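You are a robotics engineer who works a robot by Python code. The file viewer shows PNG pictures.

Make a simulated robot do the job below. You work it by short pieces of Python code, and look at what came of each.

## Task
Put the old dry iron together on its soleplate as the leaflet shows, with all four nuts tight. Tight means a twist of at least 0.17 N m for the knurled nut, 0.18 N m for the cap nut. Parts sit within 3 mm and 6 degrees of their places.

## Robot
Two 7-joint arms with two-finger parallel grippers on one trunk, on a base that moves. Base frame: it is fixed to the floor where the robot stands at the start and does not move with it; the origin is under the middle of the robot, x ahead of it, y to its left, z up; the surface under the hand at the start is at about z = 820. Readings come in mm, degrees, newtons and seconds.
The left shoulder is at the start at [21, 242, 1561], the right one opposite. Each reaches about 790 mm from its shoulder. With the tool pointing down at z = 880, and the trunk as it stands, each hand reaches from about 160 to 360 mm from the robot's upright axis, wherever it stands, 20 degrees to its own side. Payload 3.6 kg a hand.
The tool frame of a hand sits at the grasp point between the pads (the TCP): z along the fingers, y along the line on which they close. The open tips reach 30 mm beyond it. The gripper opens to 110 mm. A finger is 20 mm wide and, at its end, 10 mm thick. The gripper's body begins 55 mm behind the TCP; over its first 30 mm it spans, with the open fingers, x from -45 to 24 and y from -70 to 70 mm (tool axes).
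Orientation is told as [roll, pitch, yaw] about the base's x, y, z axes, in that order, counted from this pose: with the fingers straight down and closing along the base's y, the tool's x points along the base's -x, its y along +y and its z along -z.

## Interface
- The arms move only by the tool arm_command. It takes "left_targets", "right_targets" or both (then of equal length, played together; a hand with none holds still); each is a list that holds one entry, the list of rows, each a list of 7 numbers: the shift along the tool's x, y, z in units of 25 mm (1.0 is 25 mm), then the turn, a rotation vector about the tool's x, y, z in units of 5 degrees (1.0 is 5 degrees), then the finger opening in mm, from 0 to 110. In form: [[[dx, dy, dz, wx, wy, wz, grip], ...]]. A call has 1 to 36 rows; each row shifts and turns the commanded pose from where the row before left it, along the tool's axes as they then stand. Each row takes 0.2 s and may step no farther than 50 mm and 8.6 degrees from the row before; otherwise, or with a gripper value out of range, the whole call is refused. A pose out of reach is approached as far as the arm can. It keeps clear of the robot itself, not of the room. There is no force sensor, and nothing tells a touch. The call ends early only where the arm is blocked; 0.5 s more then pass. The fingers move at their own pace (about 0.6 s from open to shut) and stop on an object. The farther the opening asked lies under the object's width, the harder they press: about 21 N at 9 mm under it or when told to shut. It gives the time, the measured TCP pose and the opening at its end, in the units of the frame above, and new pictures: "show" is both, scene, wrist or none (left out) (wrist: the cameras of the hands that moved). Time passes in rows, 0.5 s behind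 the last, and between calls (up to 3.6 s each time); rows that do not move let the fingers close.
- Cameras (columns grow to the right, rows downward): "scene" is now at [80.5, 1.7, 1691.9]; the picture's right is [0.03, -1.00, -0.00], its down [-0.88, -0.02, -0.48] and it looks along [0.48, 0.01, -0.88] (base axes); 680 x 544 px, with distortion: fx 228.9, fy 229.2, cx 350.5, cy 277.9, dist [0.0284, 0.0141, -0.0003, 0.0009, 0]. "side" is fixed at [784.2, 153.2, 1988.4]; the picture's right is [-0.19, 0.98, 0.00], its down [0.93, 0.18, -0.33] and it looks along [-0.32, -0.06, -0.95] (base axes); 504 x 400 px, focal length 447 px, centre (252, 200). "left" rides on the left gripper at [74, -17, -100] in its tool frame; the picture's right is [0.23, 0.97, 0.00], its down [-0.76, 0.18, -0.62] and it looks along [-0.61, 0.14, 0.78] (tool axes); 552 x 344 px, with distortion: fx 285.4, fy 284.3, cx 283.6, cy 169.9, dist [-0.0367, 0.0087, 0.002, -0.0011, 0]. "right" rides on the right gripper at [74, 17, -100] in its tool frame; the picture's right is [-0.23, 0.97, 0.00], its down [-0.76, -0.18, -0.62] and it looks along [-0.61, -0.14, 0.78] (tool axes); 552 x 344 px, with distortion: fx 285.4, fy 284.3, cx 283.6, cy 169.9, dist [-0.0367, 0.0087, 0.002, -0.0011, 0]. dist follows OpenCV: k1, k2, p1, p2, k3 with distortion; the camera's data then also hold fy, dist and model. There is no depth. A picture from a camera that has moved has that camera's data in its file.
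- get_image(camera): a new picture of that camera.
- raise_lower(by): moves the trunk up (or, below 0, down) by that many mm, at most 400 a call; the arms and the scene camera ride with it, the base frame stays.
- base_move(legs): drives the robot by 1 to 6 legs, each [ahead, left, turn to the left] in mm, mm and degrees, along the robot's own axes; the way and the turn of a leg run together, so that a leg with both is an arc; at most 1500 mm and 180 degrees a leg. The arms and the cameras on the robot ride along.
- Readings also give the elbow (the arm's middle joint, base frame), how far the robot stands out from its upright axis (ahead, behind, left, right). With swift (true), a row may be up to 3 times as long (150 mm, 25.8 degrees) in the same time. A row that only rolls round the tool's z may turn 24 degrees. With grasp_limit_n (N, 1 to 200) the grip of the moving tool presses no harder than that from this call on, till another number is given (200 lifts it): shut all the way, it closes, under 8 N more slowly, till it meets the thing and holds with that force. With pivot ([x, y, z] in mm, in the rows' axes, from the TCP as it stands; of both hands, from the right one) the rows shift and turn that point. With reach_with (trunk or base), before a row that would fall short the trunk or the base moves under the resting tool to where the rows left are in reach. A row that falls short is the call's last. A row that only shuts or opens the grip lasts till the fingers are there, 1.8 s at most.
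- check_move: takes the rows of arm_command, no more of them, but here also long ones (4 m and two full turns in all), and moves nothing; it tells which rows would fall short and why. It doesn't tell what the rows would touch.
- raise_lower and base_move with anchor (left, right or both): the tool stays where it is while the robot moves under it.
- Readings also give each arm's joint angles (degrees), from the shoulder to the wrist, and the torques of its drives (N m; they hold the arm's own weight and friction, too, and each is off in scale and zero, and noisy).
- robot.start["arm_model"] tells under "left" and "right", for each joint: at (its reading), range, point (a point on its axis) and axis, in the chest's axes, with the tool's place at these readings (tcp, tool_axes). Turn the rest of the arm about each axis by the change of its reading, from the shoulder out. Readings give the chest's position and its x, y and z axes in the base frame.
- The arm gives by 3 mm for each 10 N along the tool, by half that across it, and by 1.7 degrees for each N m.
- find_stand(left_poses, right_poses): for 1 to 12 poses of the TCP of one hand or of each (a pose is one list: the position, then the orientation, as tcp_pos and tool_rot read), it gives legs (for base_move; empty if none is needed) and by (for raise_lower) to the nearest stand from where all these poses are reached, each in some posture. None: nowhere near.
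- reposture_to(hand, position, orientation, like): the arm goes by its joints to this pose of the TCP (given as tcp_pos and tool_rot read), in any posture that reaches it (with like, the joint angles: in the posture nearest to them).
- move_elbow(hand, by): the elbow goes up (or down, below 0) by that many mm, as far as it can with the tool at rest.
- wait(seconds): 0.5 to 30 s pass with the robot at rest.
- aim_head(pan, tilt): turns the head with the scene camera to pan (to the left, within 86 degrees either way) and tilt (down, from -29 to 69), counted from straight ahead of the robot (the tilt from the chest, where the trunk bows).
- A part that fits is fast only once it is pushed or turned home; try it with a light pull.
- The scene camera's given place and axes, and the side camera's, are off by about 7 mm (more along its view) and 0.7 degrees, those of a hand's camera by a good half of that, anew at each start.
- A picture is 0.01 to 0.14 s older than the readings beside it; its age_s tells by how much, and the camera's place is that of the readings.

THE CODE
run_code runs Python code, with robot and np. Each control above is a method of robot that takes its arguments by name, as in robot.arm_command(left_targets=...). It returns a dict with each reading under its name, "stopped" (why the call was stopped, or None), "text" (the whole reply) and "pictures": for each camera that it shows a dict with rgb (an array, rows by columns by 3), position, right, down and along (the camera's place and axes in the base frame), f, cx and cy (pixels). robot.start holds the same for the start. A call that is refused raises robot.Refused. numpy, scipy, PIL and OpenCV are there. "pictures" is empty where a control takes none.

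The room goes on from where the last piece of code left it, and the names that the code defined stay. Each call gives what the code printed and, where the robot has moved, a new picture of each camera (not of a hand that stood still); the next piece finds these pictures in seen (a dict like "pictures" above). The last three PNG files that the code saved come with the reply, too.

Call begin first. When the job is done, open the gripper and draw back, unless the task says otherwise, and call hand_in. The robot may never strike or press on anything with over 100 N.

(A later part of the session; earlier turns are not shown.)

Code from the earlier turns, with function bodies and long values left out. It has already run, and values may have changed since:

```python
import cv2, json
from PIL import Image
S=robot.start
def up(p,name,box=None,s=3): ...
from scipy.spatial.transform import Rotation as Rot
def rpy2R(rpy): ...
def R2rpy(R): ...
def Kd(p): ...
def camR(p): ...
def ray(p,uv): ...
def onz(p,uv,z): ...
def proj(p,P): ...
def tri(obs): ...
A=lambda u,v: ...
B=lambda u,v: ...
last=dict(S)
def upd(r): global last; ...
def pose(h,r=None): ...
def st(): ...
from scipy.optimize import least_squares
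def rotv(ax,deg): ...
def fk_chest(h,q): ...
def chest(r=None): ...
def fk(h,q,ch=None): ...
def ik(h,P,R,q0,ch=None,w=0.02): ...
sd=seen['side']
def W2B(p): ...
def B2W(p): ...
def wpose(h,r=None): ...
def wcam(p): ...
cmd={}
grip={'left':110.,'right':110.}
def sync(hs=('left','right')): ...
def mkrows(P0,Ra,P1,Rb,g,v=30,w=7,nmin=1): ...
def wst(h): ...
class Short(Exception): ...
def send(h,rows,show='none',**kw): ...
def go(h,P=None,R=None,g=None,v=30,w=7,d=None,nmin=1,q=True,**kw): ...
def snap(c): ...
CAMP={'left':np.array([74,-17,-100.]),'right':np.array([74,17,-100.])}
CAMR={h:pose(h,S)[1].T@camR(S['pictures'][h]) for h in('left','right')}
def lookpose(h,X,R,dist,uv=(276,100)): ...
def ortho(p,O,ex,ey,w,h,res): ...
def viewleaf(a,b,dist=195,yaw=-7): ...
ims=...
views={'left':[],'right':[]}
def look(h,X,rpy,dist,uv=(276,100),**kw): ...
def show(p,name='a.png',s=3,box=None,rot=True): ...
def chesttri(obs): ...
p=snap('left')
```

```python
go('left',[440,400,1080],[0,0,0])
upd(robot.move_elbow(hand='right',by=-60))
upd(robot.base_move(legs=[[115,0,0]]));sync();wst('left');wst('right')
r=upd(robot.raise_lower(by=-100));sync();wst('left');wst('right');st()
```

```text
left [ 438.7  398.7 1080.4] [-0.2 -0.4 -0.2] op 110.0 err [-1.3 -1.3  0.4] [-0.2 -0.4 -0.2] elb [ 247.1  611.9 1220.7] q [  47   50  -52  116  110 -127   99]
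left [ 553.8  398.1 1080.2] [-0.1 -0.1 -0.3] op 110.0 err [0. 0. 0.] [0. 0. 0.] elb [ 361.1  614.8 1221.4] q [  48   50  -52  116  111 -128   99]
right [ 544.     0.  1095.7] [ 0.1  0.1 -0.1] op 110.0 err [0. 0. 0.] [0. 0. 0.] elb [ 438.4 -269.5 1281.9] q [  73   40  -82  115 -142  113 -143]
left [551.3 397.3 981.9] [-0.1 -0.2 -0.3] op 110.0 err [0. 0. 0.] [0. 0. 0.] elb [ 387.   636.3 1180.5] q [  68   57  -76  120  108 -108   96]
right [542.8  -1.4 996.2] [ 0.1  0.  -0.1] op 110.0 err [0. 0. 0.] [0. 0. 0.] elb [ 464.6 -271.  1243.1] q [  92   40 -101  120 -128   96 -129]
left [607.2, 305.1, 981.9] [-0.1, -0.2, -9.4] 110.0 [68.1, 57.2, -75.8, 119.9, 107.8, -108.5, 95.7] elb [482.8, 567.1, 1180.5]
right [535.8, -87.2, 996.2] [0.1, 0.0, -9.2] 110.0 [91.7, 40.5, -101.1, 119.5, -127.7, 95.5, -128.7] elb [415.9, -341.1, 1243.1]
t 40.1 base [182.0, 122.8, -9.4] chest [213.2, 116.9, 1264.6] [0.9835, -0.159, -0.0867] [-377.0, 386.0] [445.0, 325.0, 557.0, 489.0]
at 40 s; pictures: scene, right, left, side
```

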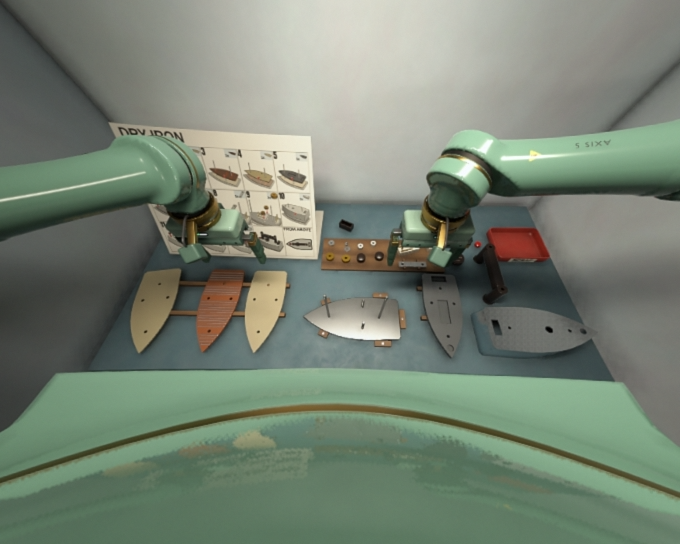

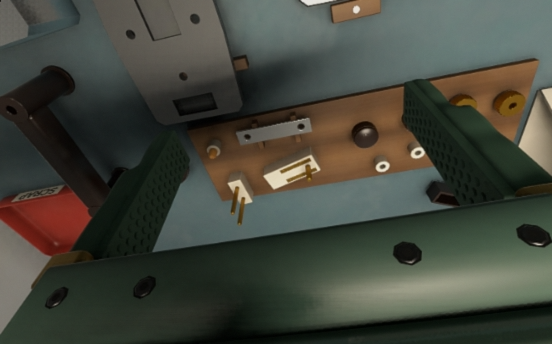

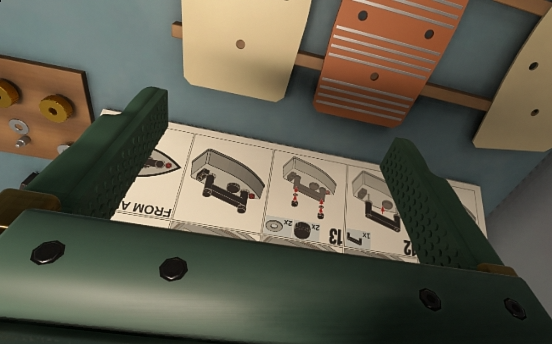

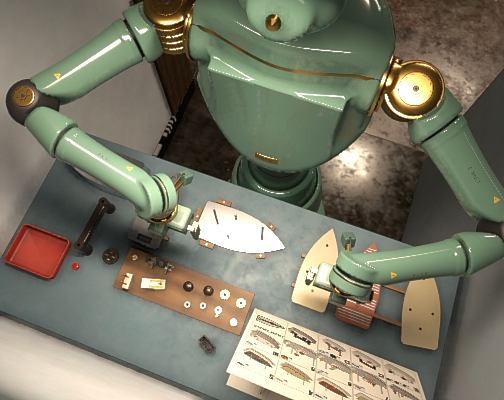

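```python
upd(robot.move_elbow(hand='left',by=170));upd(robot.move_elbow(hand='right',by=100));sync();wst('left');wst('right')
views={'left':[],'right':[]}
p=look('left',[480,400,835],[0,0,0],260);show(p,'a.png',2)
p=look('left',[500,400,835],[0,0,-60],240);show(p,'b.png',2)
```

```text
left [552.7 398.5 980. ] [-0.1 -0.2 -0.3] op 110.0 err [0. 0. 0.] [0. 0. 0.] elb [ 433.   591.8 1349.4] q [ 123   43 -145  120  108  -59   82]
right [542.7   0.  996.6] [ 0.1  0.  -0.1] op 110.0 err [0. 0. 0.] [0. 0. 0.] elb [ 477.7 -235.7 1337.3] q [ 115   32 -128  120 -106   68 -117]
left [446.8 399.  971.7] [-0.1  0.2  0.3] op 110.0 err [0.5 0.  0.7] [-0.1  0.2  0.3] elb [ 381.3  653.7 1283.7] q [ 110   61 -132  141   93  -79  104]
left [486.3 421.4 953.8] [ -0.4  -0.1 -60.1] op 110.0 err [-1.3 -0.8  1. ] [-0.3  0.3 -0.1] elb [ 369.1  661.1 1256. ] q [  98   65 -120  131   96  -82   33]
at 47 s; pictures: scene, left, side, a.png, b.png
```

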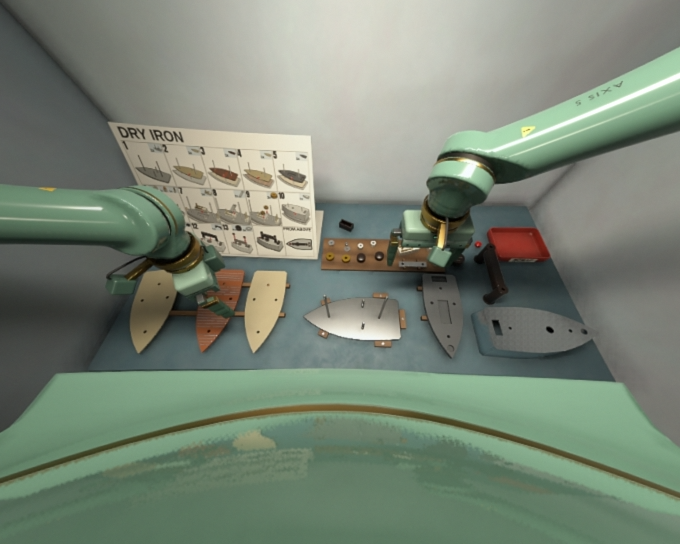

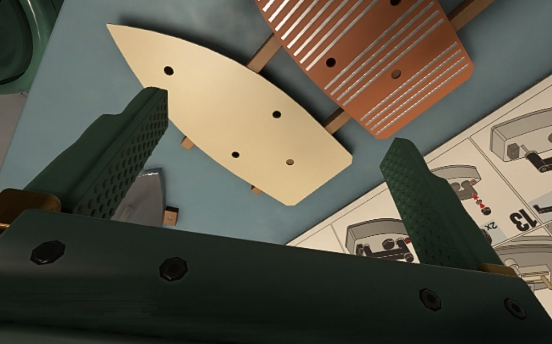

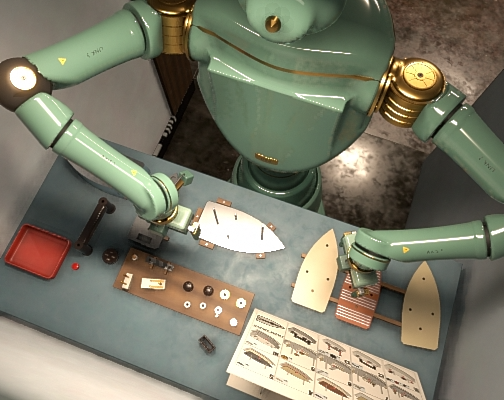

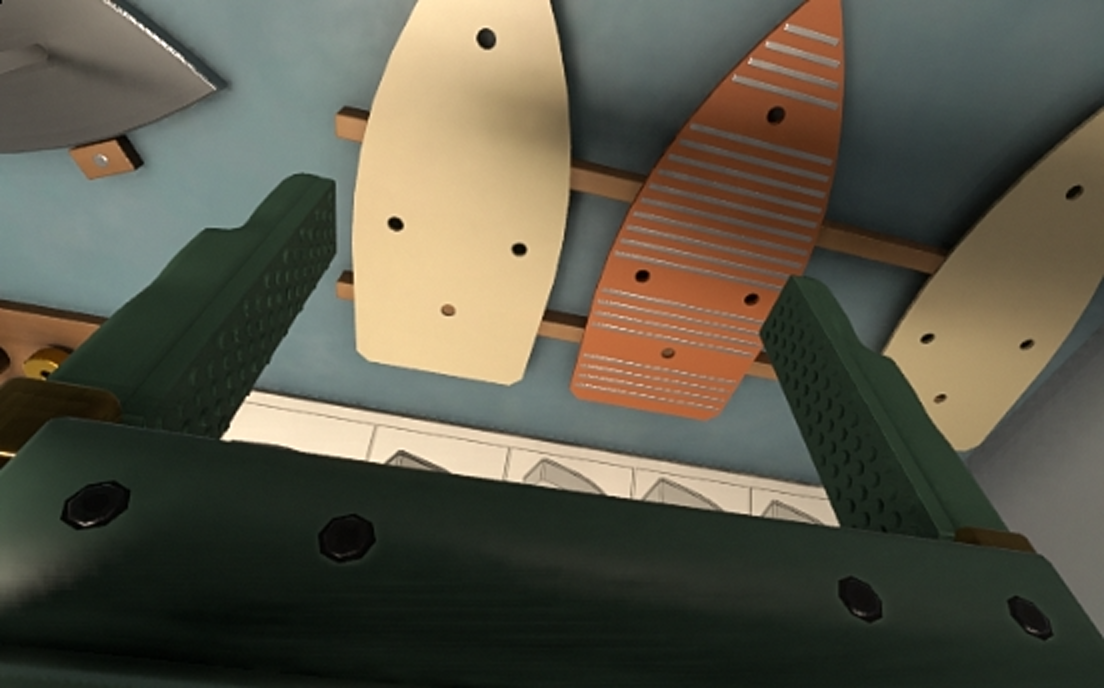

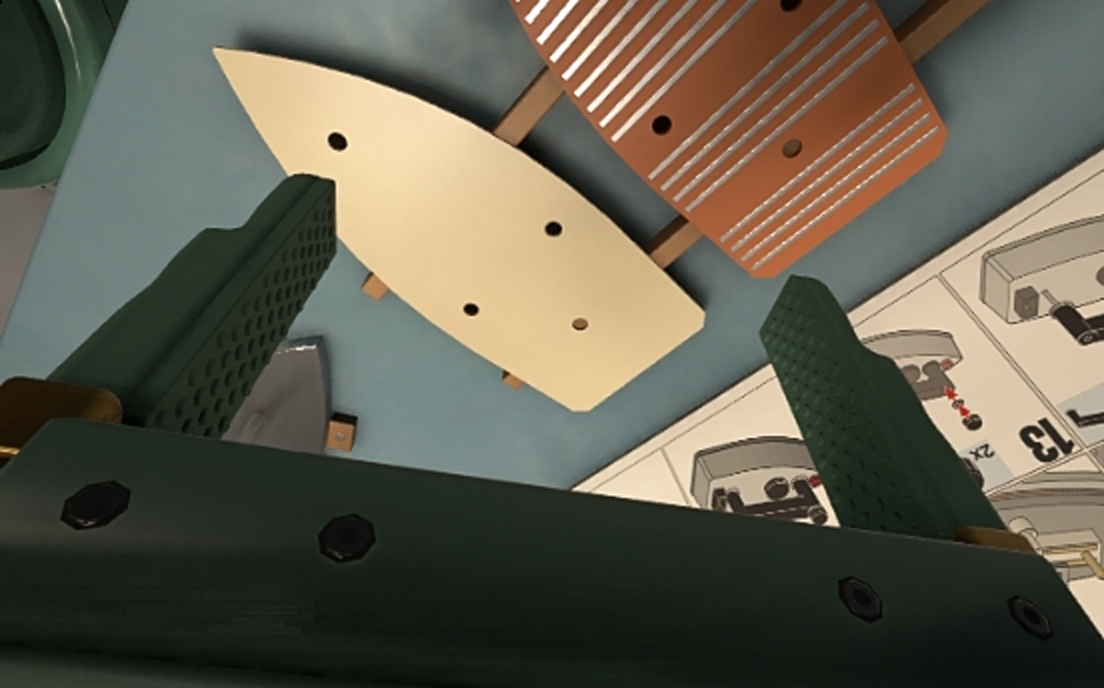

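```python
upd(robot.raise_lower(by=45));upd(robot.base_move(legs=[[-30,-80,0]]));sync();wst('left');wst('right');st()
old_views=views;views={'left':[],'right':[]}
L=[([480,380,835],[0,0,0],250),([500,380,835],[0,0,-45],230),([500,370,835],[0,0,-90],230),([500,370,835],[0,0,-135],230),([500,370,835],[15,0,-90],250),([500,370,835],[0,0,-90],180)]
for X,rpy,d in L: p=look('left',X,rpy,d)
def mont(ps,name,n=3,s=1):
    ims=[p['rgb'] if isinstance(p,dict) else p for p in ps]
    while len(ims)%n: ims.append(np.zeros_like(ims[0]))
    im=np.vstack([np.hstack(ims[i:i+n]) for i in range(0,len(ims),n)])
    up(im,name,None,s)
mont(views['left'],'a.png')
```

```text
left [457.7 339.4 999.7] [  0.2   0.2 -60.1] op 110.0 err [0. 0. 0.] [0. 0. 0.] elb [ 322.5  585.2 1263.2] q [ 78  66 -98 129  98 -92  33]
right [ 514.1  -84.4 1041.7] [ 0.3  0.  -0.2] op 110.0 err [0. 0. 0.] [0. 0. 0.] elb [ 440.2 -327.5 1366.3] q [ 109   34 -124  118 -110   73 -121]
left [505.6, 262.7, 999.7] [0.2, 0.2, -69.2] 110.0 [78.3, 66.2, -98.5, 129.4, 97.8, -92.0, 33.3] elb [411.0, 526.8, 1263.2]
right [494.3, -164.7, 1041.7] [0.3, 0.0, -9.3] 110.0 [109.1, 33.8, -123.6, 117.5, -109.7, 73.3, -120.7] elb [382.9, -393.0, 1366.3]
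t 49.1 base [142.0, 48.5, -9.3] chest [159.8, 41.6, 1307.6] [0.9852, -0.1605, -0.0604] [-422.0, 341.0] [441.0, 307.0, 578.0, 472.0]
left [450.  381.2 959.9] [-0.3 -0.2 -0.3] op 110.0 err [-0.5  1.5 -2. ] [-0.3 -0.2 -0.3] elb [ 289.4  599.8 1255.1] q [ 72  72 -99 126  90 -83  83]
left [487.5 398.1 942.1] [ -0.2   0.  -45.1] op 110.0 err [ 1.8  2.3 -1.6] [-0.1  0.1 -0.1] elb [ 306.3  592.1 1251.8] q [  73   68 -100  116   92  -80   30]
left [501.6 392.4 943. ] [  0.1  -0.3 -90.1] op 110.0 err [ 0.5  1.1 -0.7] [-0.3 -0.1 -0.1] elb [ 313.6  586.1 1245.1] q [ 72  66 -98 113  94 -81 -16]
left [516.6 385.8 942.5] [   0.5   -0.1 -135.5] op 110.0 err [ 0.8  1.5 -1.2] [-0.4 -0.3 -0.5] elb [ 329.6  578.  1245.1] q [ 73  64 -98 110  94 -81 -61]
left [467.4 401.7 956.3] [ 15.2  -0.4 -89.9] op 110.0 err [ 0.5  2.1 -1.2] [-0.4 -0.2  0.1] elb [ 250.8  611.4 1260.4] q [ 65  78 -96 130  67 -71  -6]
left [506.  371.6 896.4] [  0.1  -0.4 -90.2] op 110.0 err [ 1.5  1.1 -2. ] [-0.4 -0.1 -0.2] elb [ 335.1  565.3 1221.3] q [ 67  60 -99 107  87 -76 -14]
at 60 s; pictures: scene, right, left, side, a.png
```

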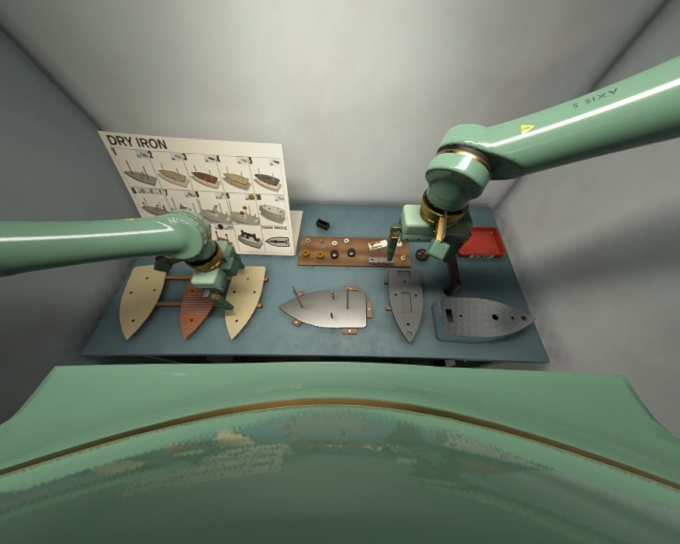

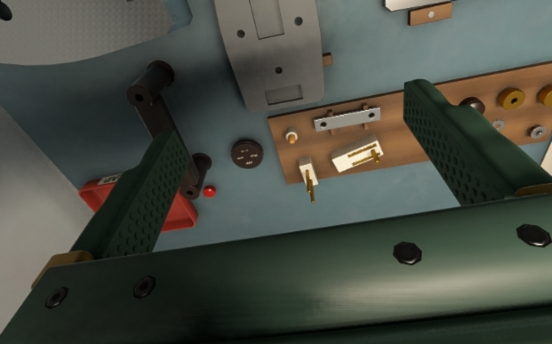

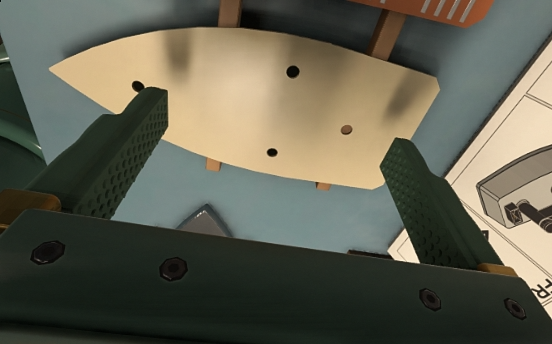

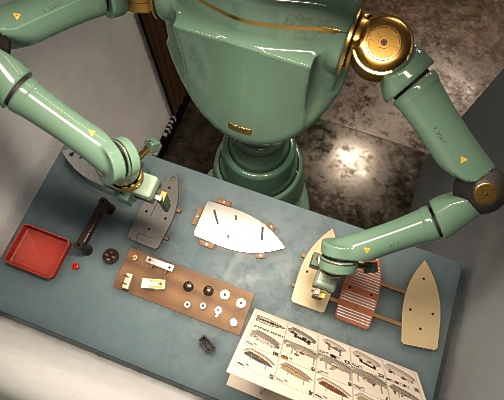

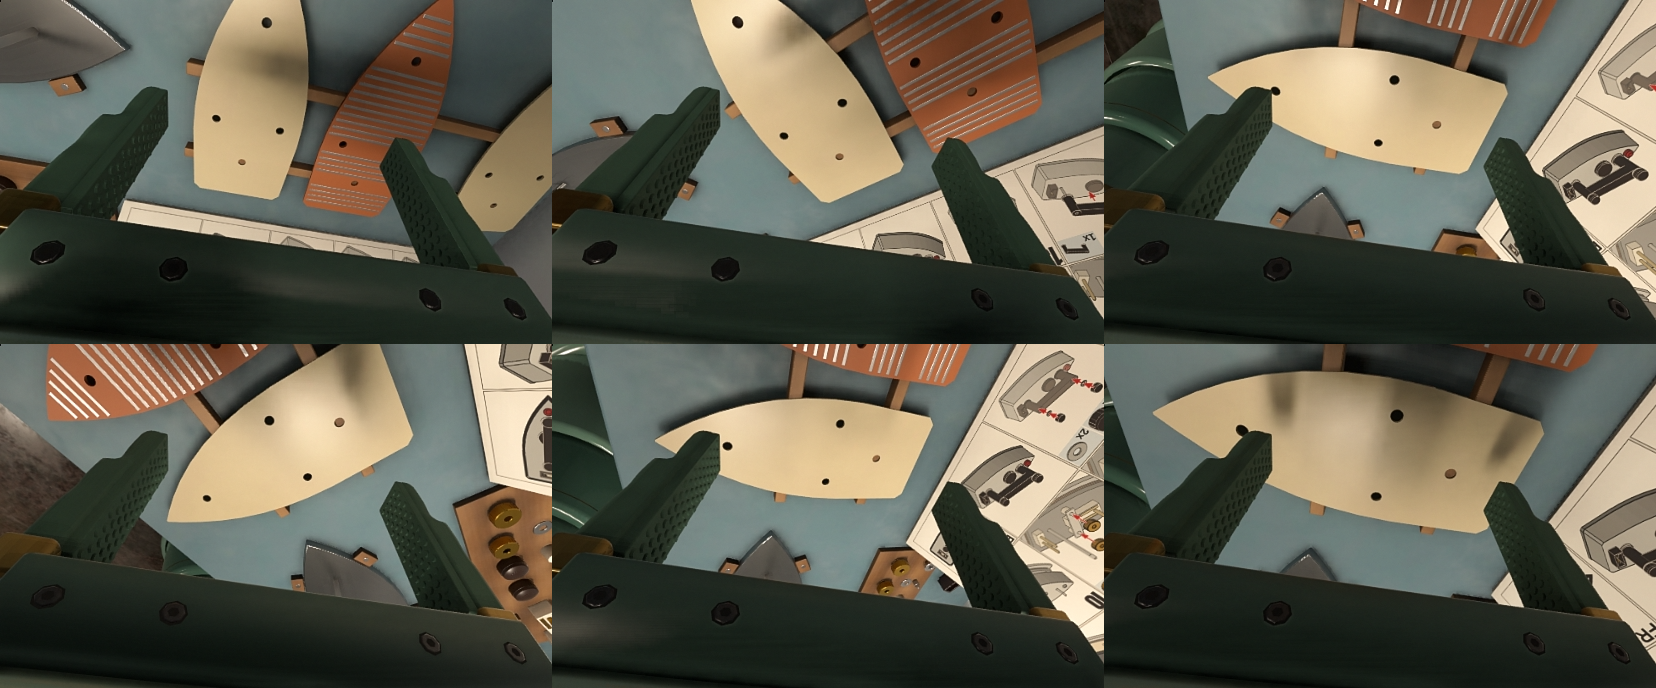

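```python
L=[([500,370,835],[0,-25,-90],230),([500,370,835],[0,20,-90],230),([500,370,835],[-15,0,-70],230),([490,370,835],[0,-25,0],240),([490,370,835],[15,0,0],240),([490,370,835],[-15,0,0],240),([490,370,835],[0,0,35],240),([500,370,835],[0,0,0],190)]
for X,rpy,d in L: p=look('left',X,rpy,d)
for p in views['left']:
    P,R=p['tcp'];print(R.T@(p['position']-P),np.degrees(Rot.from_matrix((R.T@camR(p))@CAMR['left'].T).as_rotvec()).round(2).tolist())
mont(views['left'][6:],'a.png')
r=robot.get_image(camera='left');print(r.keys(),r['text'])
```

```text
left [502.9 439.8 924.4] [  0.  -25.  -90.2] op 110.0 err [ 1.8  4.6 -0.2] [ 0.   0.  -0.2] elb [ 270.7  604.8 1247.5] q [ 61  74 -90  97 121 -61 -64]
left [501.2 354.  943.3] [  0.1  20.1 -90.1] op 110.0 err [ 0.2  1.2 -1.2] [ 0.1 -0.1 -0.1] elb [ 386.5  530.  1233.7] q [  77   50 -106  114   94 -107   16]
left [520.7 402.2 937.5] [-15.1  -0.1 -70.1] op 110.0 err [ 0.6  2.3 -2.3] [-0.1  0.1 -0.1] elb [ 344.9  562.9 1238.6] q [ 72  59 -95  95 116 -90  -8]
left [417.  373.8 929.2] [ -0.3 -25.1  -0.1] op 110.0 err [-0.2  3.4 -1.8] [-0.3 -0.1 -0.2] elb [ 235.   609.  1234.2] q [ 47  78 -95 138  35 -71 103]
left [464.7 341.6 946. ] [15.1  0.2  0. ] op 110.0 err [ 0.1  1.8 -2.9] [ 0.1  0.2 -0. ] elb [ 356.9  547.  1211.4] q [  66   54  -95  122   93 -110  108]
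left [465.6 403.2 946.9] [-15.2  -0.1  -0.2] op 110.0 err [ 1.   2.4 -1.8] [-0.2 -0.1 -0.2] elb [ 253.5  607.8 1251.2] q [ 56  77 -83 116 100 -68  54]
left [470.  358.  951.5] [-0.1  0.  35.1] op 110.0 err [ 1.   2.3 -1.3] [-0.1 -0.1  0.1] elb [ 305.1  581.3 1227.2] q [ 61  66 -86 122  91 -90 121]
left [495.5 376.1 905.3] [-0.2 -0.1 -0.3] op 110.0 err [ 0.1  2.3 -2.1] [-0.2 -0.1 -0.3] elb [ 315.7  570.9 1209.9] q [ 59  62 -88 110  87 -82  76]
[  71.8  -17.6 -100.7] [-0.07, 0.14, 0.11]
[ 73.2 -18.3 -99.8] [0.0, 0.05, 0.02]
[ 73.3 -15.1 -99.4] [0.03, 0.16, -0.05]
[ 74.  -16.7 -99.4] [0.14, 0.15, -0.03]
[  71.9  -16.4 -100.4] [-0.12, 0.02, 0.06]
[  73.2  -16.3 -101.7] [0.04, 0.13, -0.16]
[ 71.6 -15.9 -99. ] [-0.12, -0.02, -0.05]
[  73.   -16.5 -100.9] [0.03, -0.04, -0.08]
[  71.3  -16.9 -101.7] [-0.05, 0.08, -0.09]
[  72.8  -19.  -100.9] [-0.04, -0.03, 0.05]
[  72.1  -17.7 -101.5] [0.13, 0.14, 0.03]
[  72.7  -16.3 -101.1] [0.02, 0.09, -0.02]
[ 73.  -17.3 -99.7] [-0.02, -0.04, -0.01]
[ 72.2 -19.  -99.9] [-0.05, 0.26, 0.0]
dict_keys(['stopped', 'text', 'taken', 'pictures']) taken
at 74 s; pictures: scene, left, side, a.png
```

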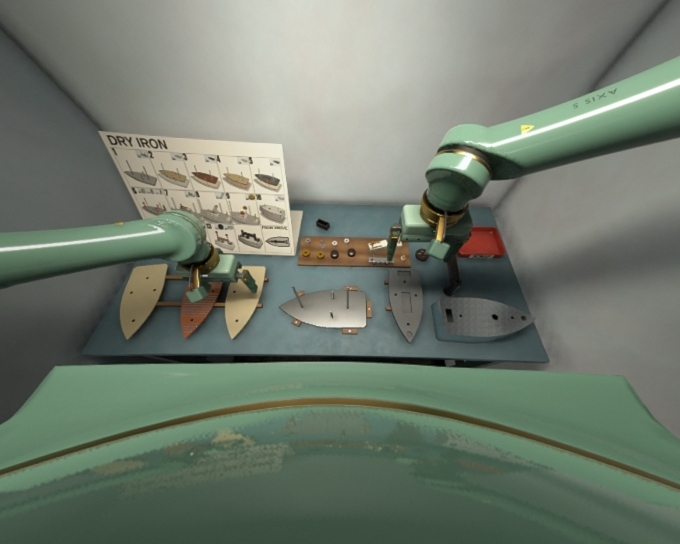

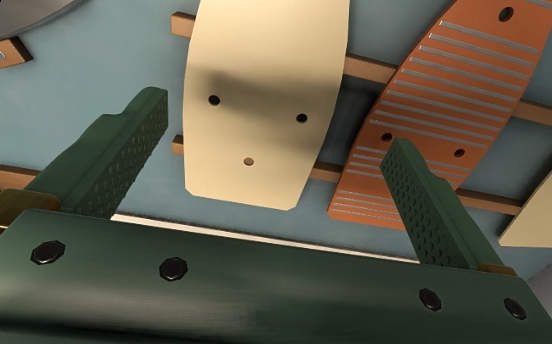

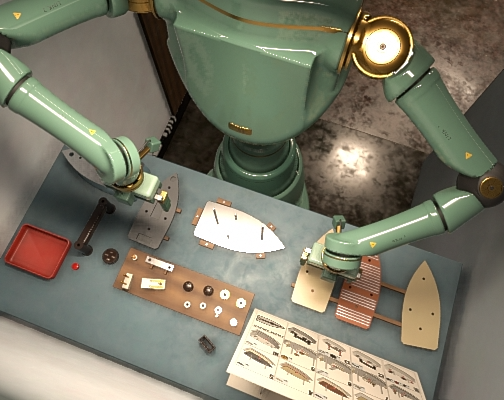

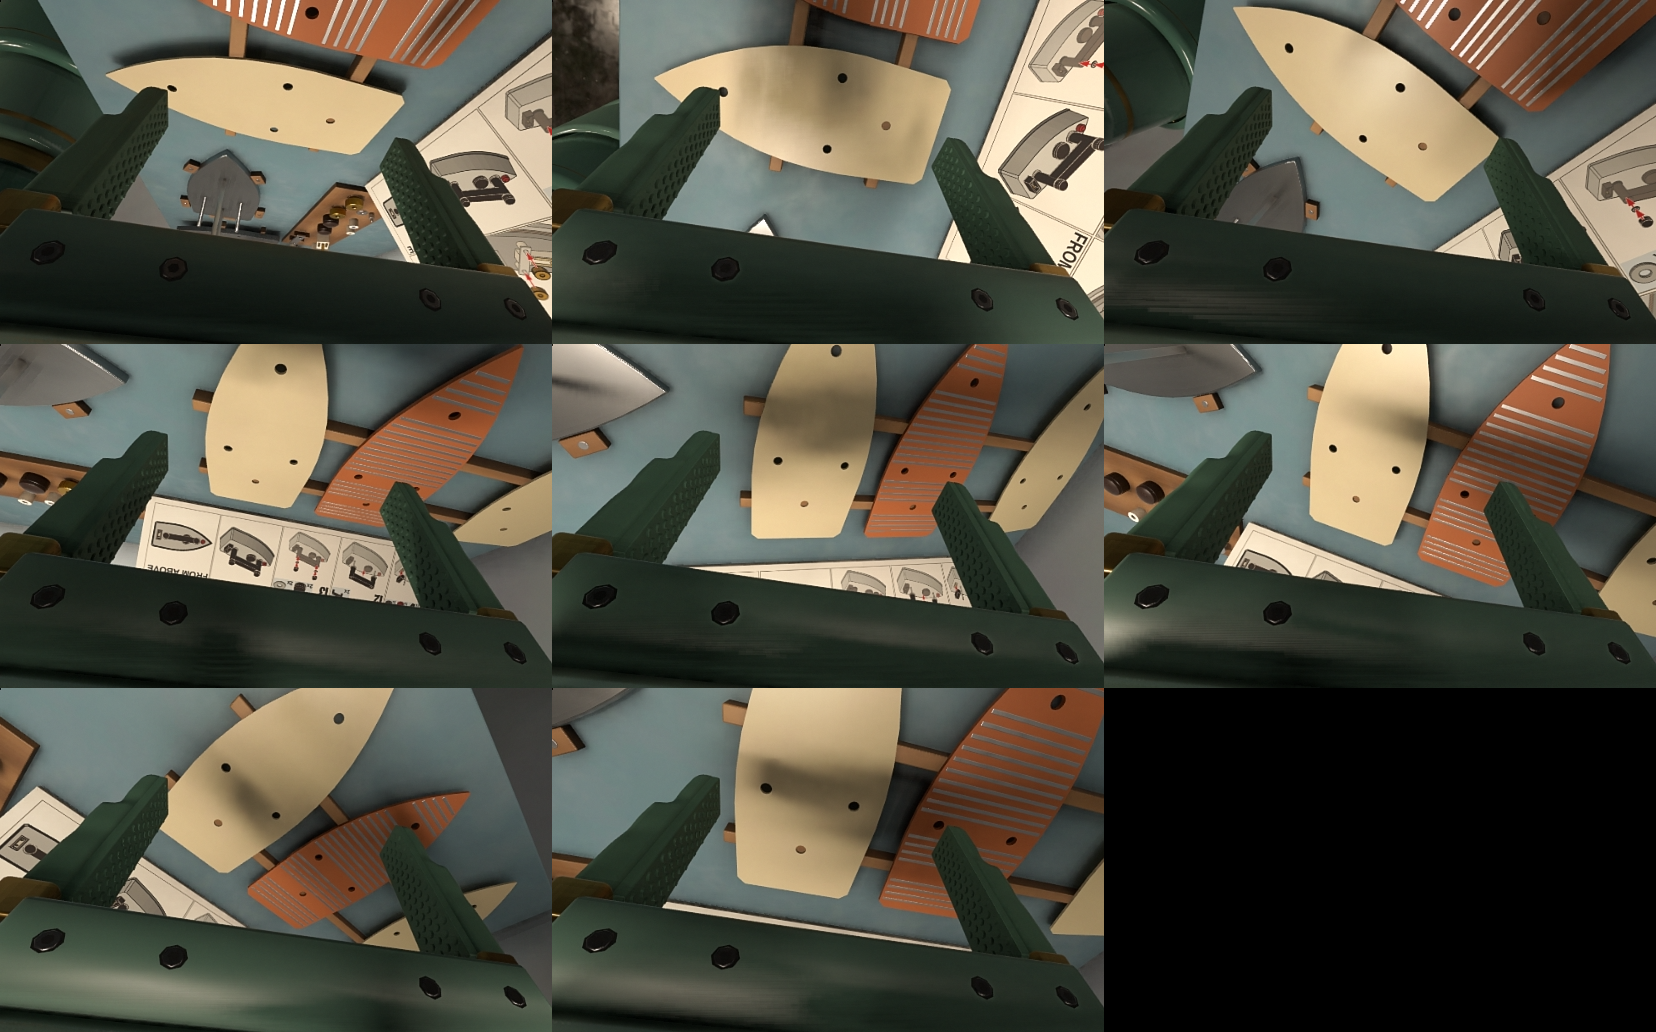

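```python
from scipy import ndimage as ndi
GM={}
def gmask(h):
    m=np.zeros((344,552),np.uint8)
    if h=='left':
        cv2.fillPoly(m,[np.array([(0,186),(25,186),(100,112),(120,110),(148,84),(170,86),(171,128),(116,218),(418,260),(377,166),(394,134),(412,136),(430,170),(450,176),(487,262),(520,262),(552,330),(552,344),(0,344)])],1)
    else:
        cv2.fillPoly(m,[np.array([(0,330),(32,262),(55,250),(75,246),(116,170),(135,162),(162,127),(178,128),(193,158),(158,246),(455,203),(400,120),(402,80),(425,76),(448,102),(472,103),(530,182),(552,182),(552,344),(0,344)])],1)
    return m
for h in('left','right'):GM[h]=gmask(h)
def blob(p,uv,r=9,dark=True,ch=None,frac=0.5,mask=True,seek=5):
    im=p['rgb'].astype(np.float32);g=im.mean(2) if ch is None else im@np.array(ch,np.float32)
    if not dark:g=-g
    u,v=int(round(uv[0])),int(round(uv[1]))
    if not(seek+2<=u<552-seek-2 and seek+2<=v<344-seek-2):return None
    gs=cv2.GaussianBlur(g,(0,0),1.5)[v-seek:v+seek+1,u-seek:u+seek+1]
    j,i=np.unravel_index(gs.argmin(),gs.shape);u+=i-seek;v+=j-seek
    if not(r<=u<552-r and r<=v<344-r):return None
    if mask and GM[p['hand']][v-r+3:v+r-2,u-r+3:u+r-2].any():return None
    w=cv2.resize(g[v-r:v+r+1,u-r:u+r+1],None,fx=4,fy=4,interpolation=cv2.INTER_CUBIC)
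    bg=np.median(np.r_[w[0],w[-1],w[:,0],w[:,-1]]);c=4*r+2;lo=np.median(w[c-4:c+4,c-4:c+4])
    if bg-lo<12:return None
    lab,n=ndi.label(w<bg-(bg-lo)*frac);k=lab[c,c]
    if k==0:return None
    m=ndi.binary_fill_holes(lab==k)
    if m[0].any() or m[-1].any() or m[:,0].any() or m[:,-1].any():return None
    y,x=ndi.center_of_mass(m)
    return np.array([u-r+(x+.5)/4-.5,v-r+(y+.5)/4-.5])
V=views['left']
init={'aF':[(0,(267,22)),(1,(186,22)),(3,(207,154))],'aR':[(0,(216,118)),(1,(232,135)),(3,(308,133))],'aL':[(0,(280,131)),(1,(290,102)),(3,(269,77))],'aB':[(0,(242,162)),(1,(288,157)),(3,(339,78))],
 'eF':[(0,(416,61)),(3,(90,37))],'eR':[(0,(343,144)),(1,(363,62))],'eB':[(0,(354,183)),(1,(420,91))]}
X0={k:tri([(V[i],uv) for i,uv in o])[0] for k,o in init.items()}
X0['eL']=onz(V[1],(444,17),X0['eR'][2])
print(X0)
obs=[]
for i,p in enumerate(V):
    for k,X in X0.items():
        b=blob(p,proj(p,X),r=10)
        if b is not None:obs.append((i,k,b))
def campose(p,x,src):
    if src=='cam':
        Rt=camR(p)@CAMR[p['hand']].T;Pt=p['position']-Rt@CAMP[p['hand']]
    else: Pt,Rt=p['tcp']
    Rc=Rt@Rot.from_rotvec(np.radians(x[3:6])).as_matrix()@CAMR[p['hand']]
    q=dict(p);q['position']=Pt+Rt@(CAMP[p['hand']]+x[:3]);q['right'],q['down'],q['along']=Rc.T
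    return q
def BA(V,obs,X0,src):
    ks=[k for k in X0 if sum(o[1]==k for o in obs)>=2];ob=[o for o in obs if o[1] in ks]
    def f(x):
        C=[campose(p,x,src) for p in V];X=dict(zip(ks,x[6:].reshape(-1,3)))
        return np.concatenate([proj(C[i],X[k])-b for i,k,b in ob]+[x[:3]*0.05,x[3:6]*0.3])
    s=least_squares(f,np.r_[np.zeros(6),np.concatenate([X0[k] for k in ks])],loss='soft_l1',f_scale=0.7)
    e=s.fun[:-6].reshape(-1,2)
    print(src,len(ob),'rms',np.sqrt((e**2).mean()).round(2),'x',s.x[:6].round(2).tolist(),'sd',(np.sqrt(np.diag(np.linalg.inv(s.jac.T@s.jac)))[:6]*np.sqrt((e**2).mean())).round(2).tolist())
    return s.x[:6],dict(zip(ks,s.x[6:].reshape(-1,3))),ob,e
for src in('tcp','cam'):
    x,X,ob,e=BA(V,obs,X0,src)
for i in range(len(V)):print(i,[(o[1],ee.round(1).tolist()) for o,ee in zip(ob,e) if o[0]==i])
print(X)
```

```text
{'aF': array([422. , 361.5, 834.8]), 'aR': array([508.3, 332. , 834.5]), 'aL': array([508.1, 390. , 835.7]), 'aB': array([551.6, 361.2, 835.6]), 'eF': array([423. , 479.3, 837.1]), 'eR': array([507.7, 449.8, 838.1]), 'eB': array([552.2, 478.7, 835.9]), 'eL': array([507.1, 506.7, 838.1])}
tcp 70 rms 0.66 x [-0.99, 0.54, 6.55, 0.05, -0.32, -0.15] sd [1.33, 0.82, 2.66, 0.21, 0.18, 0.4]
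cam 70 rms 0.59 x [-2.1, 1.36, 4.79, 0.12, 0.29, 0.11] sd [1.11, 0.73, 2.22, 0.17, 0.15, 0.34]
0 [('aF', [0.3, -0.3]), ('aR', [0.3, -0.0]), ('aL', [0.3, -0.0]), ('aB', [0.4, 0.1]), ('eF', [0.8, -0.3]), ('eR', [0.3, 0.0]), ('eB', [0.9, -0.3])]
1 [('aF', [0.5, 1.1]), ('aR', [0.5, 1.0]), ('aL', [0.4, 1.0]), ('aB', [0.6, 1.0]), ('eR', [-0.1, 1.3]), ('eB', [0.2, 0.5]), ('eL', [0.1, 0.4])]
2 [('aR', [-1.3, 0.2]), ('aL', [-1.5, -0.1]), ('aB', [-1.1, -0.2])]
3 [('aF', [-0.2, 1.7]), ('aR', [0.3, 1.5]), ('aL', [0.3, 1.3]), ('aB', [0.4, 1.2]), ('eF', [0.0, -0.2])]
4 [('aR', [-0.1, -0.4]), ('aL', [-0.0, -0.7]), ('aB', [0.1, -0.5])]
5 [('aR', [0.1, -0.3]), ('aL', [-0.0, 0.4]), ('aB', [-0.4, -0.2])]
6 [('aR', [-0.4, -0.5]), ('aL', [-0.6, -1.0]), ('aB', [-0.3, -0.4]), ('eR', [-1.4, -0.8])]
7 [('aR', [-0.2, 0.2]), ('aL', [0.0, 0.3]), ('aB', [-0.0, 0.3])]
8 [('aF', [0.2, -0.9]), ('aR', [0.3, -0.3]), ('aL', [0.6, -0.6]), ('aB', [0.7, -0.3]), ('eR', [0.2, -0.6])]
9 [('aF', [0.1, 0.2]), ('aR', [0.2, -0.0]), ('aL', [0.1, -0.2]), ('aB', [0.2, 0.1]), ('eF', [0.1, -0.1]), ('eR', [-0.3, 0.2]), ('eB', [0.3, -0.0])]
10 [('aR', [0.2, 0.4]), ('aL', [0.1, 0.6]), ('aB', [0.1, 0.6]), ('eF', [0.1, 1.0]), ('eR', [0.1, 0.9]), ('eB', [0.3, 0.2])]
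11 [('aR', [-0.8, -0.2]), ('aL', [-1.0, -0.3]), ('aB', [-0.8, -0.1]), ('eF', [-1.1, -0.4]), ('eR', [-1.4, -0.4]), ('eB', [-0.6, -0.5])]
12 [('aF', [-0.4, -0.8]), ('aR', [-1.1, -0.7]), ('aL', [-0.7, -0.1]), ('aB', [-1.0, -0.5]), ('eR', [-0.6, 0.0]), ('eB', [-0.3, -0.3]), ('eL', [-0.2, -0.1])]
13 [('aR', [0.7, 0.3]), ('aL', [0.6, 0.4]), ('aB', [0.6, 0.1]), ('eL', [0.3, -0.4])]
{'aF': array([423. , 361.8, 833.5]), 'aR': array([508.1, 332.8, 832.9]), 'aL': array([508.4, 389.6, 832.9]), 'aB': array([551., 361., 833.]), 'eF': array([423.9, 478.9, 833.8]), 'eR': array([508.5, 449.2, 834.3]), 'eB': array([550.9, 477.7, 834.4]), 'eL': array([508.9, 506.6, 833.2])}
at 74 s; pictures: none, as the robot has not moved
```

```python
Lall=[([480,380,835],[0,0,0],250),([500,380,835],[0,0,-45],230),([500,370,835],[0,0,-90],230),([500,370,835],[0,0,-135],230),([500,370,835],[15,0,-90],250),([500,370,835],[0,0,-90],180)]+L
for p,(X_,rpy,d) in zip(V,Lall):
    R=rpy2R(rpy);p['cmd']=(lookpose('left',X_,R,d),R)
def camtool(p):
    Rt=camR(p)@CAMR[p['hand']].T;return p['position']-Rt@CAMP[p['hand']],Rt
off=np.mean([(camtool(p)[0]+p['tcp'][0])/2-p['cmd'][0] for p in V],0);print(off)
def toolpose(p,w):
    ps=[p['tcp'],camtool(p),(p['cmd'][0]+off,p['cmd'][1])]
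    wp=np.array(w[:3],float);wr=np.array(w[3:],float)
    return sum(a*q[0] for a,q in zip(wp/wp.sum(),ps)),Rot.from_matrix([q[1] for q in ps]).mean(wr).as_matrix()
def campose(p,x,src):
    key=('tp',tuple(src))
    if key not in p:p[key]=toolpose(p,src)
    Pt,Rt=p[key]
    Rc=Rt@Rot.from_rotvec(np.radians(x[3:6])).as_matrix()@CAMR[p['hand']]
    q=dict(p);q['position']=Pt+Rt@(CAMP[p['hand']]+x[:3]);q['right'],q['down'],q['along']=Rc.T
    return q
for src in[(0,0,1,0,0,1),(1,1,0,1,1,0),(1,1,1,1,1,1),(1,1,1,1,1,0),(0,0,1,1,1,0),(1,1,0,0,1,0),(1,1,0,1,0,0)]:
    x,X,ob,e=BA(V,obs,X0,src)
for p in V: print(p['tcp'][0]-p['cmd'][0]-off,camtool(p)[0]-p['cmd'][0]-off)
```

```text
[ 1.2  1.6 -1.4]
(0, 0, 1, 0, 0, 1) 70 rms 0.66 x [-1.69, 2.9, 5.01, 0.02, 0.0, 1.05] sd [1.54, 0.91, 2.96, 0.2, 0.24, 0.4]
(1, 1, 0, 1, 1, 0) 70 rms 0.32 x [-2.18, 1.19, 7.07, 0.08, -0.03, 0.1] sd [0.54, 0.34, 1.07, 0.09, 0.07, 0.17]
(1, 1, 1, 1, 1, 1) 70 rms 0.28 x [-2.43, 1.75, 7.56, 0.06, -0.05, 0.39] sd [0.48, 0.29, 0.92, 0.07, 0.07, 0.14]
(1, 1, 1, 1, 1, 0) 70 rms 0.3 x [-3.0, 1.86, 8.12, 0.12, -0.04, 0.3] sd [0.52, 0.32, 0.98, 0.08, 0.07, 0.15]
(0, 0, 1, 1, 1, 0) 70 rms 0.62 x [-4.31, 3.3, 8.1, 0.19, 0.08, 0.85] sd [1.33, 0.93, 2.5, 0.2, 0.2, 0.4]
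(1, 1, 0, 0, 1, 0) 70 rms 0.33 x [-1.97, 0.89, 6.04, 0.05, 0.02, 0.02] sd [0.57, 0.36, 1.12, 0.09, 0.08, 0.18]
(1, 1, 0, 1, 0, 0) 70 rms 0.34 x [-2.41, 1.48, 8.06, 0.11, -0.06, 0.18] sd [0.57, 0.35, 1.13, 0.09, 0.08, 0.18]
[-1.7 -0.1 -0.6] [ 0.3 -0.8 -0.1]
[ 0.6  0.7 -0.2] [ 0.1 -0.7 -0.5]
[-0.7 -0.5  0.7] [ 1.2 -0.9 -0.1]
[-0.4 -0.1  0.2] [-0.1 -0.  -0.7]
[-0.7  0.5  0.2] [-0.1 -1.6  0.8]
[ 0.3 -0.5 -0.6] [ 1.1 -1.1  1. ]
[0.6 2.9 1.2] [2.1 0.4 1.4]
[-1.  -0.4  0.2] [-0.4 -1.7  0.8]
[-0.6  0.7 -0.9] [ 1.  -1.5  0.6]
[-1.3  1.8 -0.4] [-0.6 -0.1  1. ]
[-1.1  0.2 -1.5] [ 0.6 -1.1 -0.5]
[-0.2  0.8 -0.4] [0.9 1.7 0.3]
[-0.2  0.7  0.1] [ 0.8  1.1 -0.2]
[-1.   0.7 -0.7] [ 0.2 -1.3 -1.2]
at 74 s; pictures: none, as the robot has not moved
```

```python
def snap(c):
    r=robot.get_image(camera=c);p=wcam(r['pictures'][c])
    if c in('left','right'):
        p['tcp']=wpose(c);p['hand']=c;p['cmd']=(cmd[c][0].copy(),cmd[c][1].copy());p['op']=last[c+'_opening']
    return p
def gr(h,g,n=1,**kw):
    grip[h]=float(g);r=send(h,[[0,0,0,0,0,0,float(g)]]*n,**kw);print('opening',r[h+'_opening']);return r[h+'_opening']
fing=[]
go('left',d=[0,-15,0])
for g in(110,70,40,15,0):
    gr('left',g);fing.append(snap('left'))
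mont([f['rgb'][60:230,120:440] for f in fing],'a.png',2,3)
```

```text
left [495.5 361.6 905.4] [-0.1  0.1 -0.1] op 110.0 err [ 0.2  2.8 -2. ] [-0.1  0.1 -0.1] elb [ 320.9  567.6 1206.4] q [ 59  60 -88 111  87 -83  79]
opening 110.0
opening 70.4
opening 39.9
opening 15.1
opening 0.1
at 77 s; pictures: scene, left, side, a.png
```

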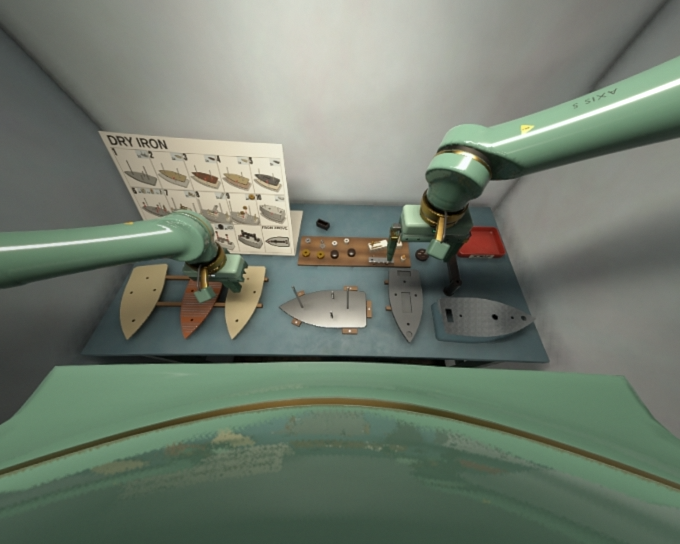

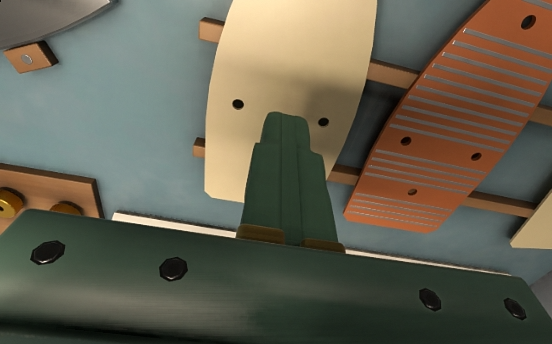

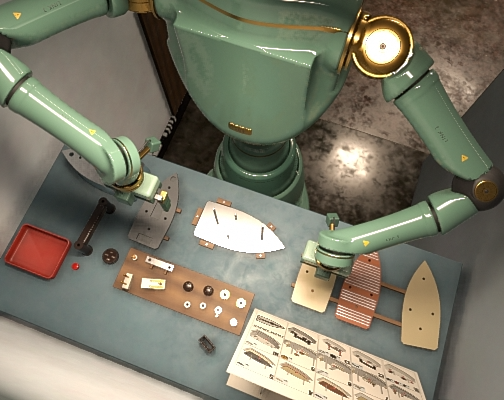

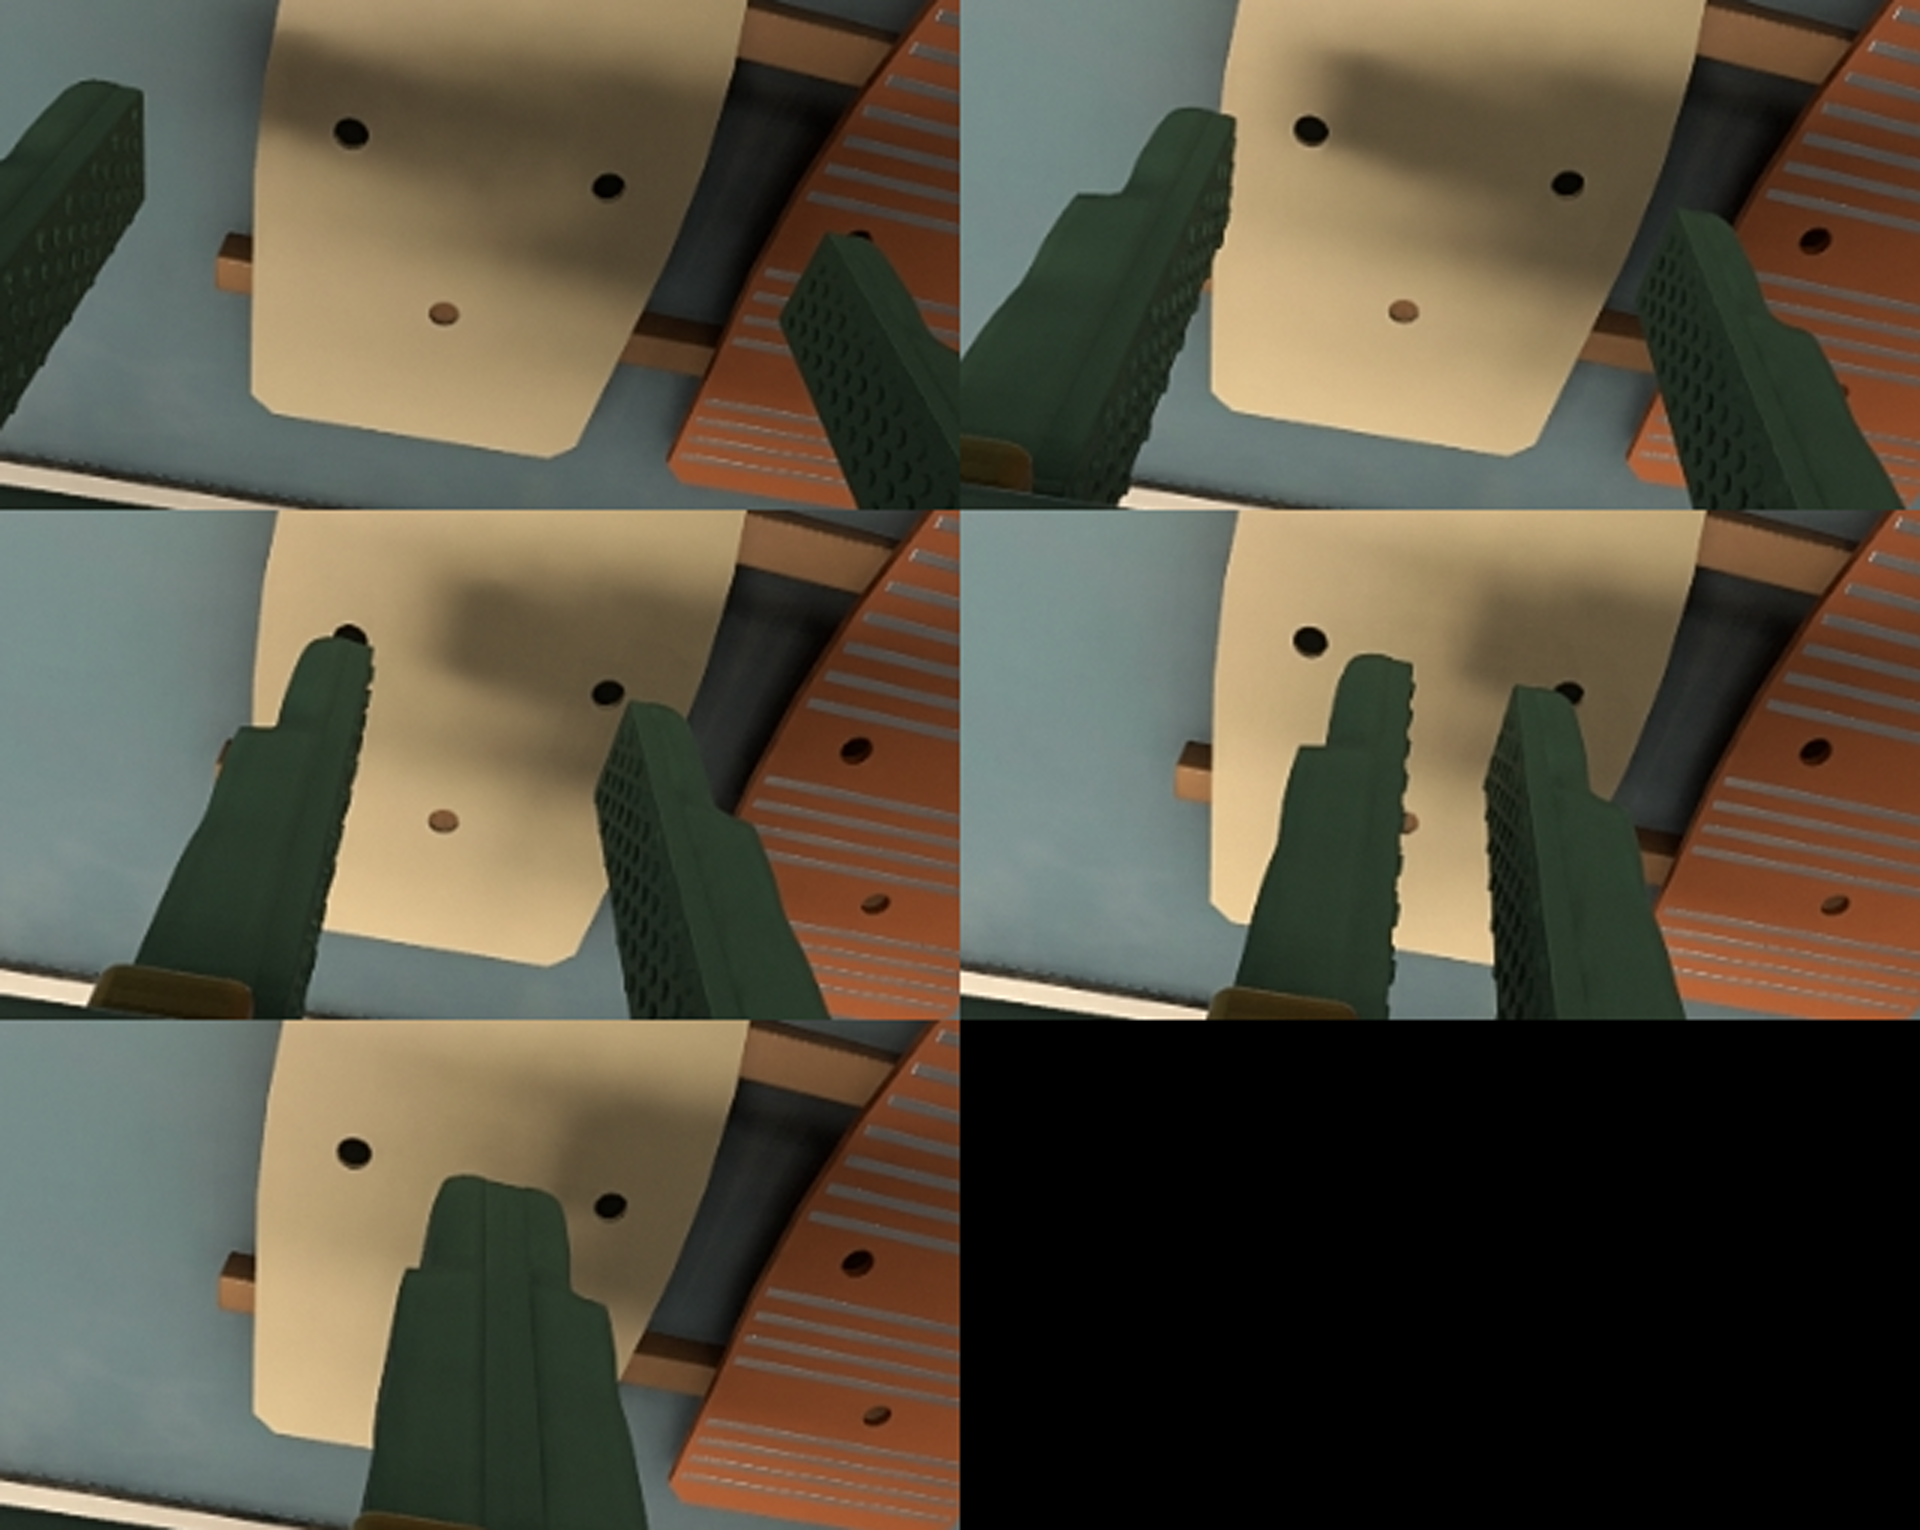

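```python
def toolcam(h,x):
    q=dict(S['pictures'][h]);q['position']=CAMP[h]+x[:3]
    q['right'],q['down'],q['along']=(Rot.from_rotvec(np.radians(x[3:6])).as_matrix()@CAMR[h]).T
    return q
T_=lambda x,y:np.array([(x+.5)/3-.5+120,(y+.5)/3-.5+60])
FO={'left':[(110,-1,1,T_(143,91)),(110,-1,-1,T_(144,195)),(110,1,1,T_(829,235)),(110,1,-1,T_(780,322)),(70.2,-1,1,T_(275,117)),(70.2,1,1,T_(717,211)),(70.2,1,-1,T_(679,301)),(40,-1,1,T_(372,138)),(40,1,1,T_(629,192)),(40,1,-1,T_(595,283)),(15,-1,1,T_(452,154)),(15,1,1,T_(554,176)),(15,1,-1,T_(524,272))]}
def fres(h,x,hw,dl,zt=30):
    c=toolcam(h,x);return np.concatenate([proj(c,[sx*hw,sy*(o/2+dl),zt])-uv for o,sy,sx,uv in FO[h]])
s=least_squares(lambda a:fres('left',np.r_[a[:3],0.06,-0.05,0.2],a[3],a[4]),[0,0,0,10,0]);print(s.x.round(2).tolist(),np.sqrt((s.fun**2).mean()))
s=least_squares(lambda a:np.r_[fres('left',a[:6],a[6],a[7]),a[3:6]*0.5],[0,0,0,0,0,0,10,0]);print(s.x.round(2).tolist(),np.sqrt((s.fun**2).mean()))
```

```text
[-3.02, 1.1, 8.59, 9.4, 0.77] 0.43289517608921213
[-3.54, 2.82, 7.91, 0.8, 0.22, 0.25, 9.35, 0.78] 0.2631193344832552
at 77 s; pictures: none, as the robot has not moved
```

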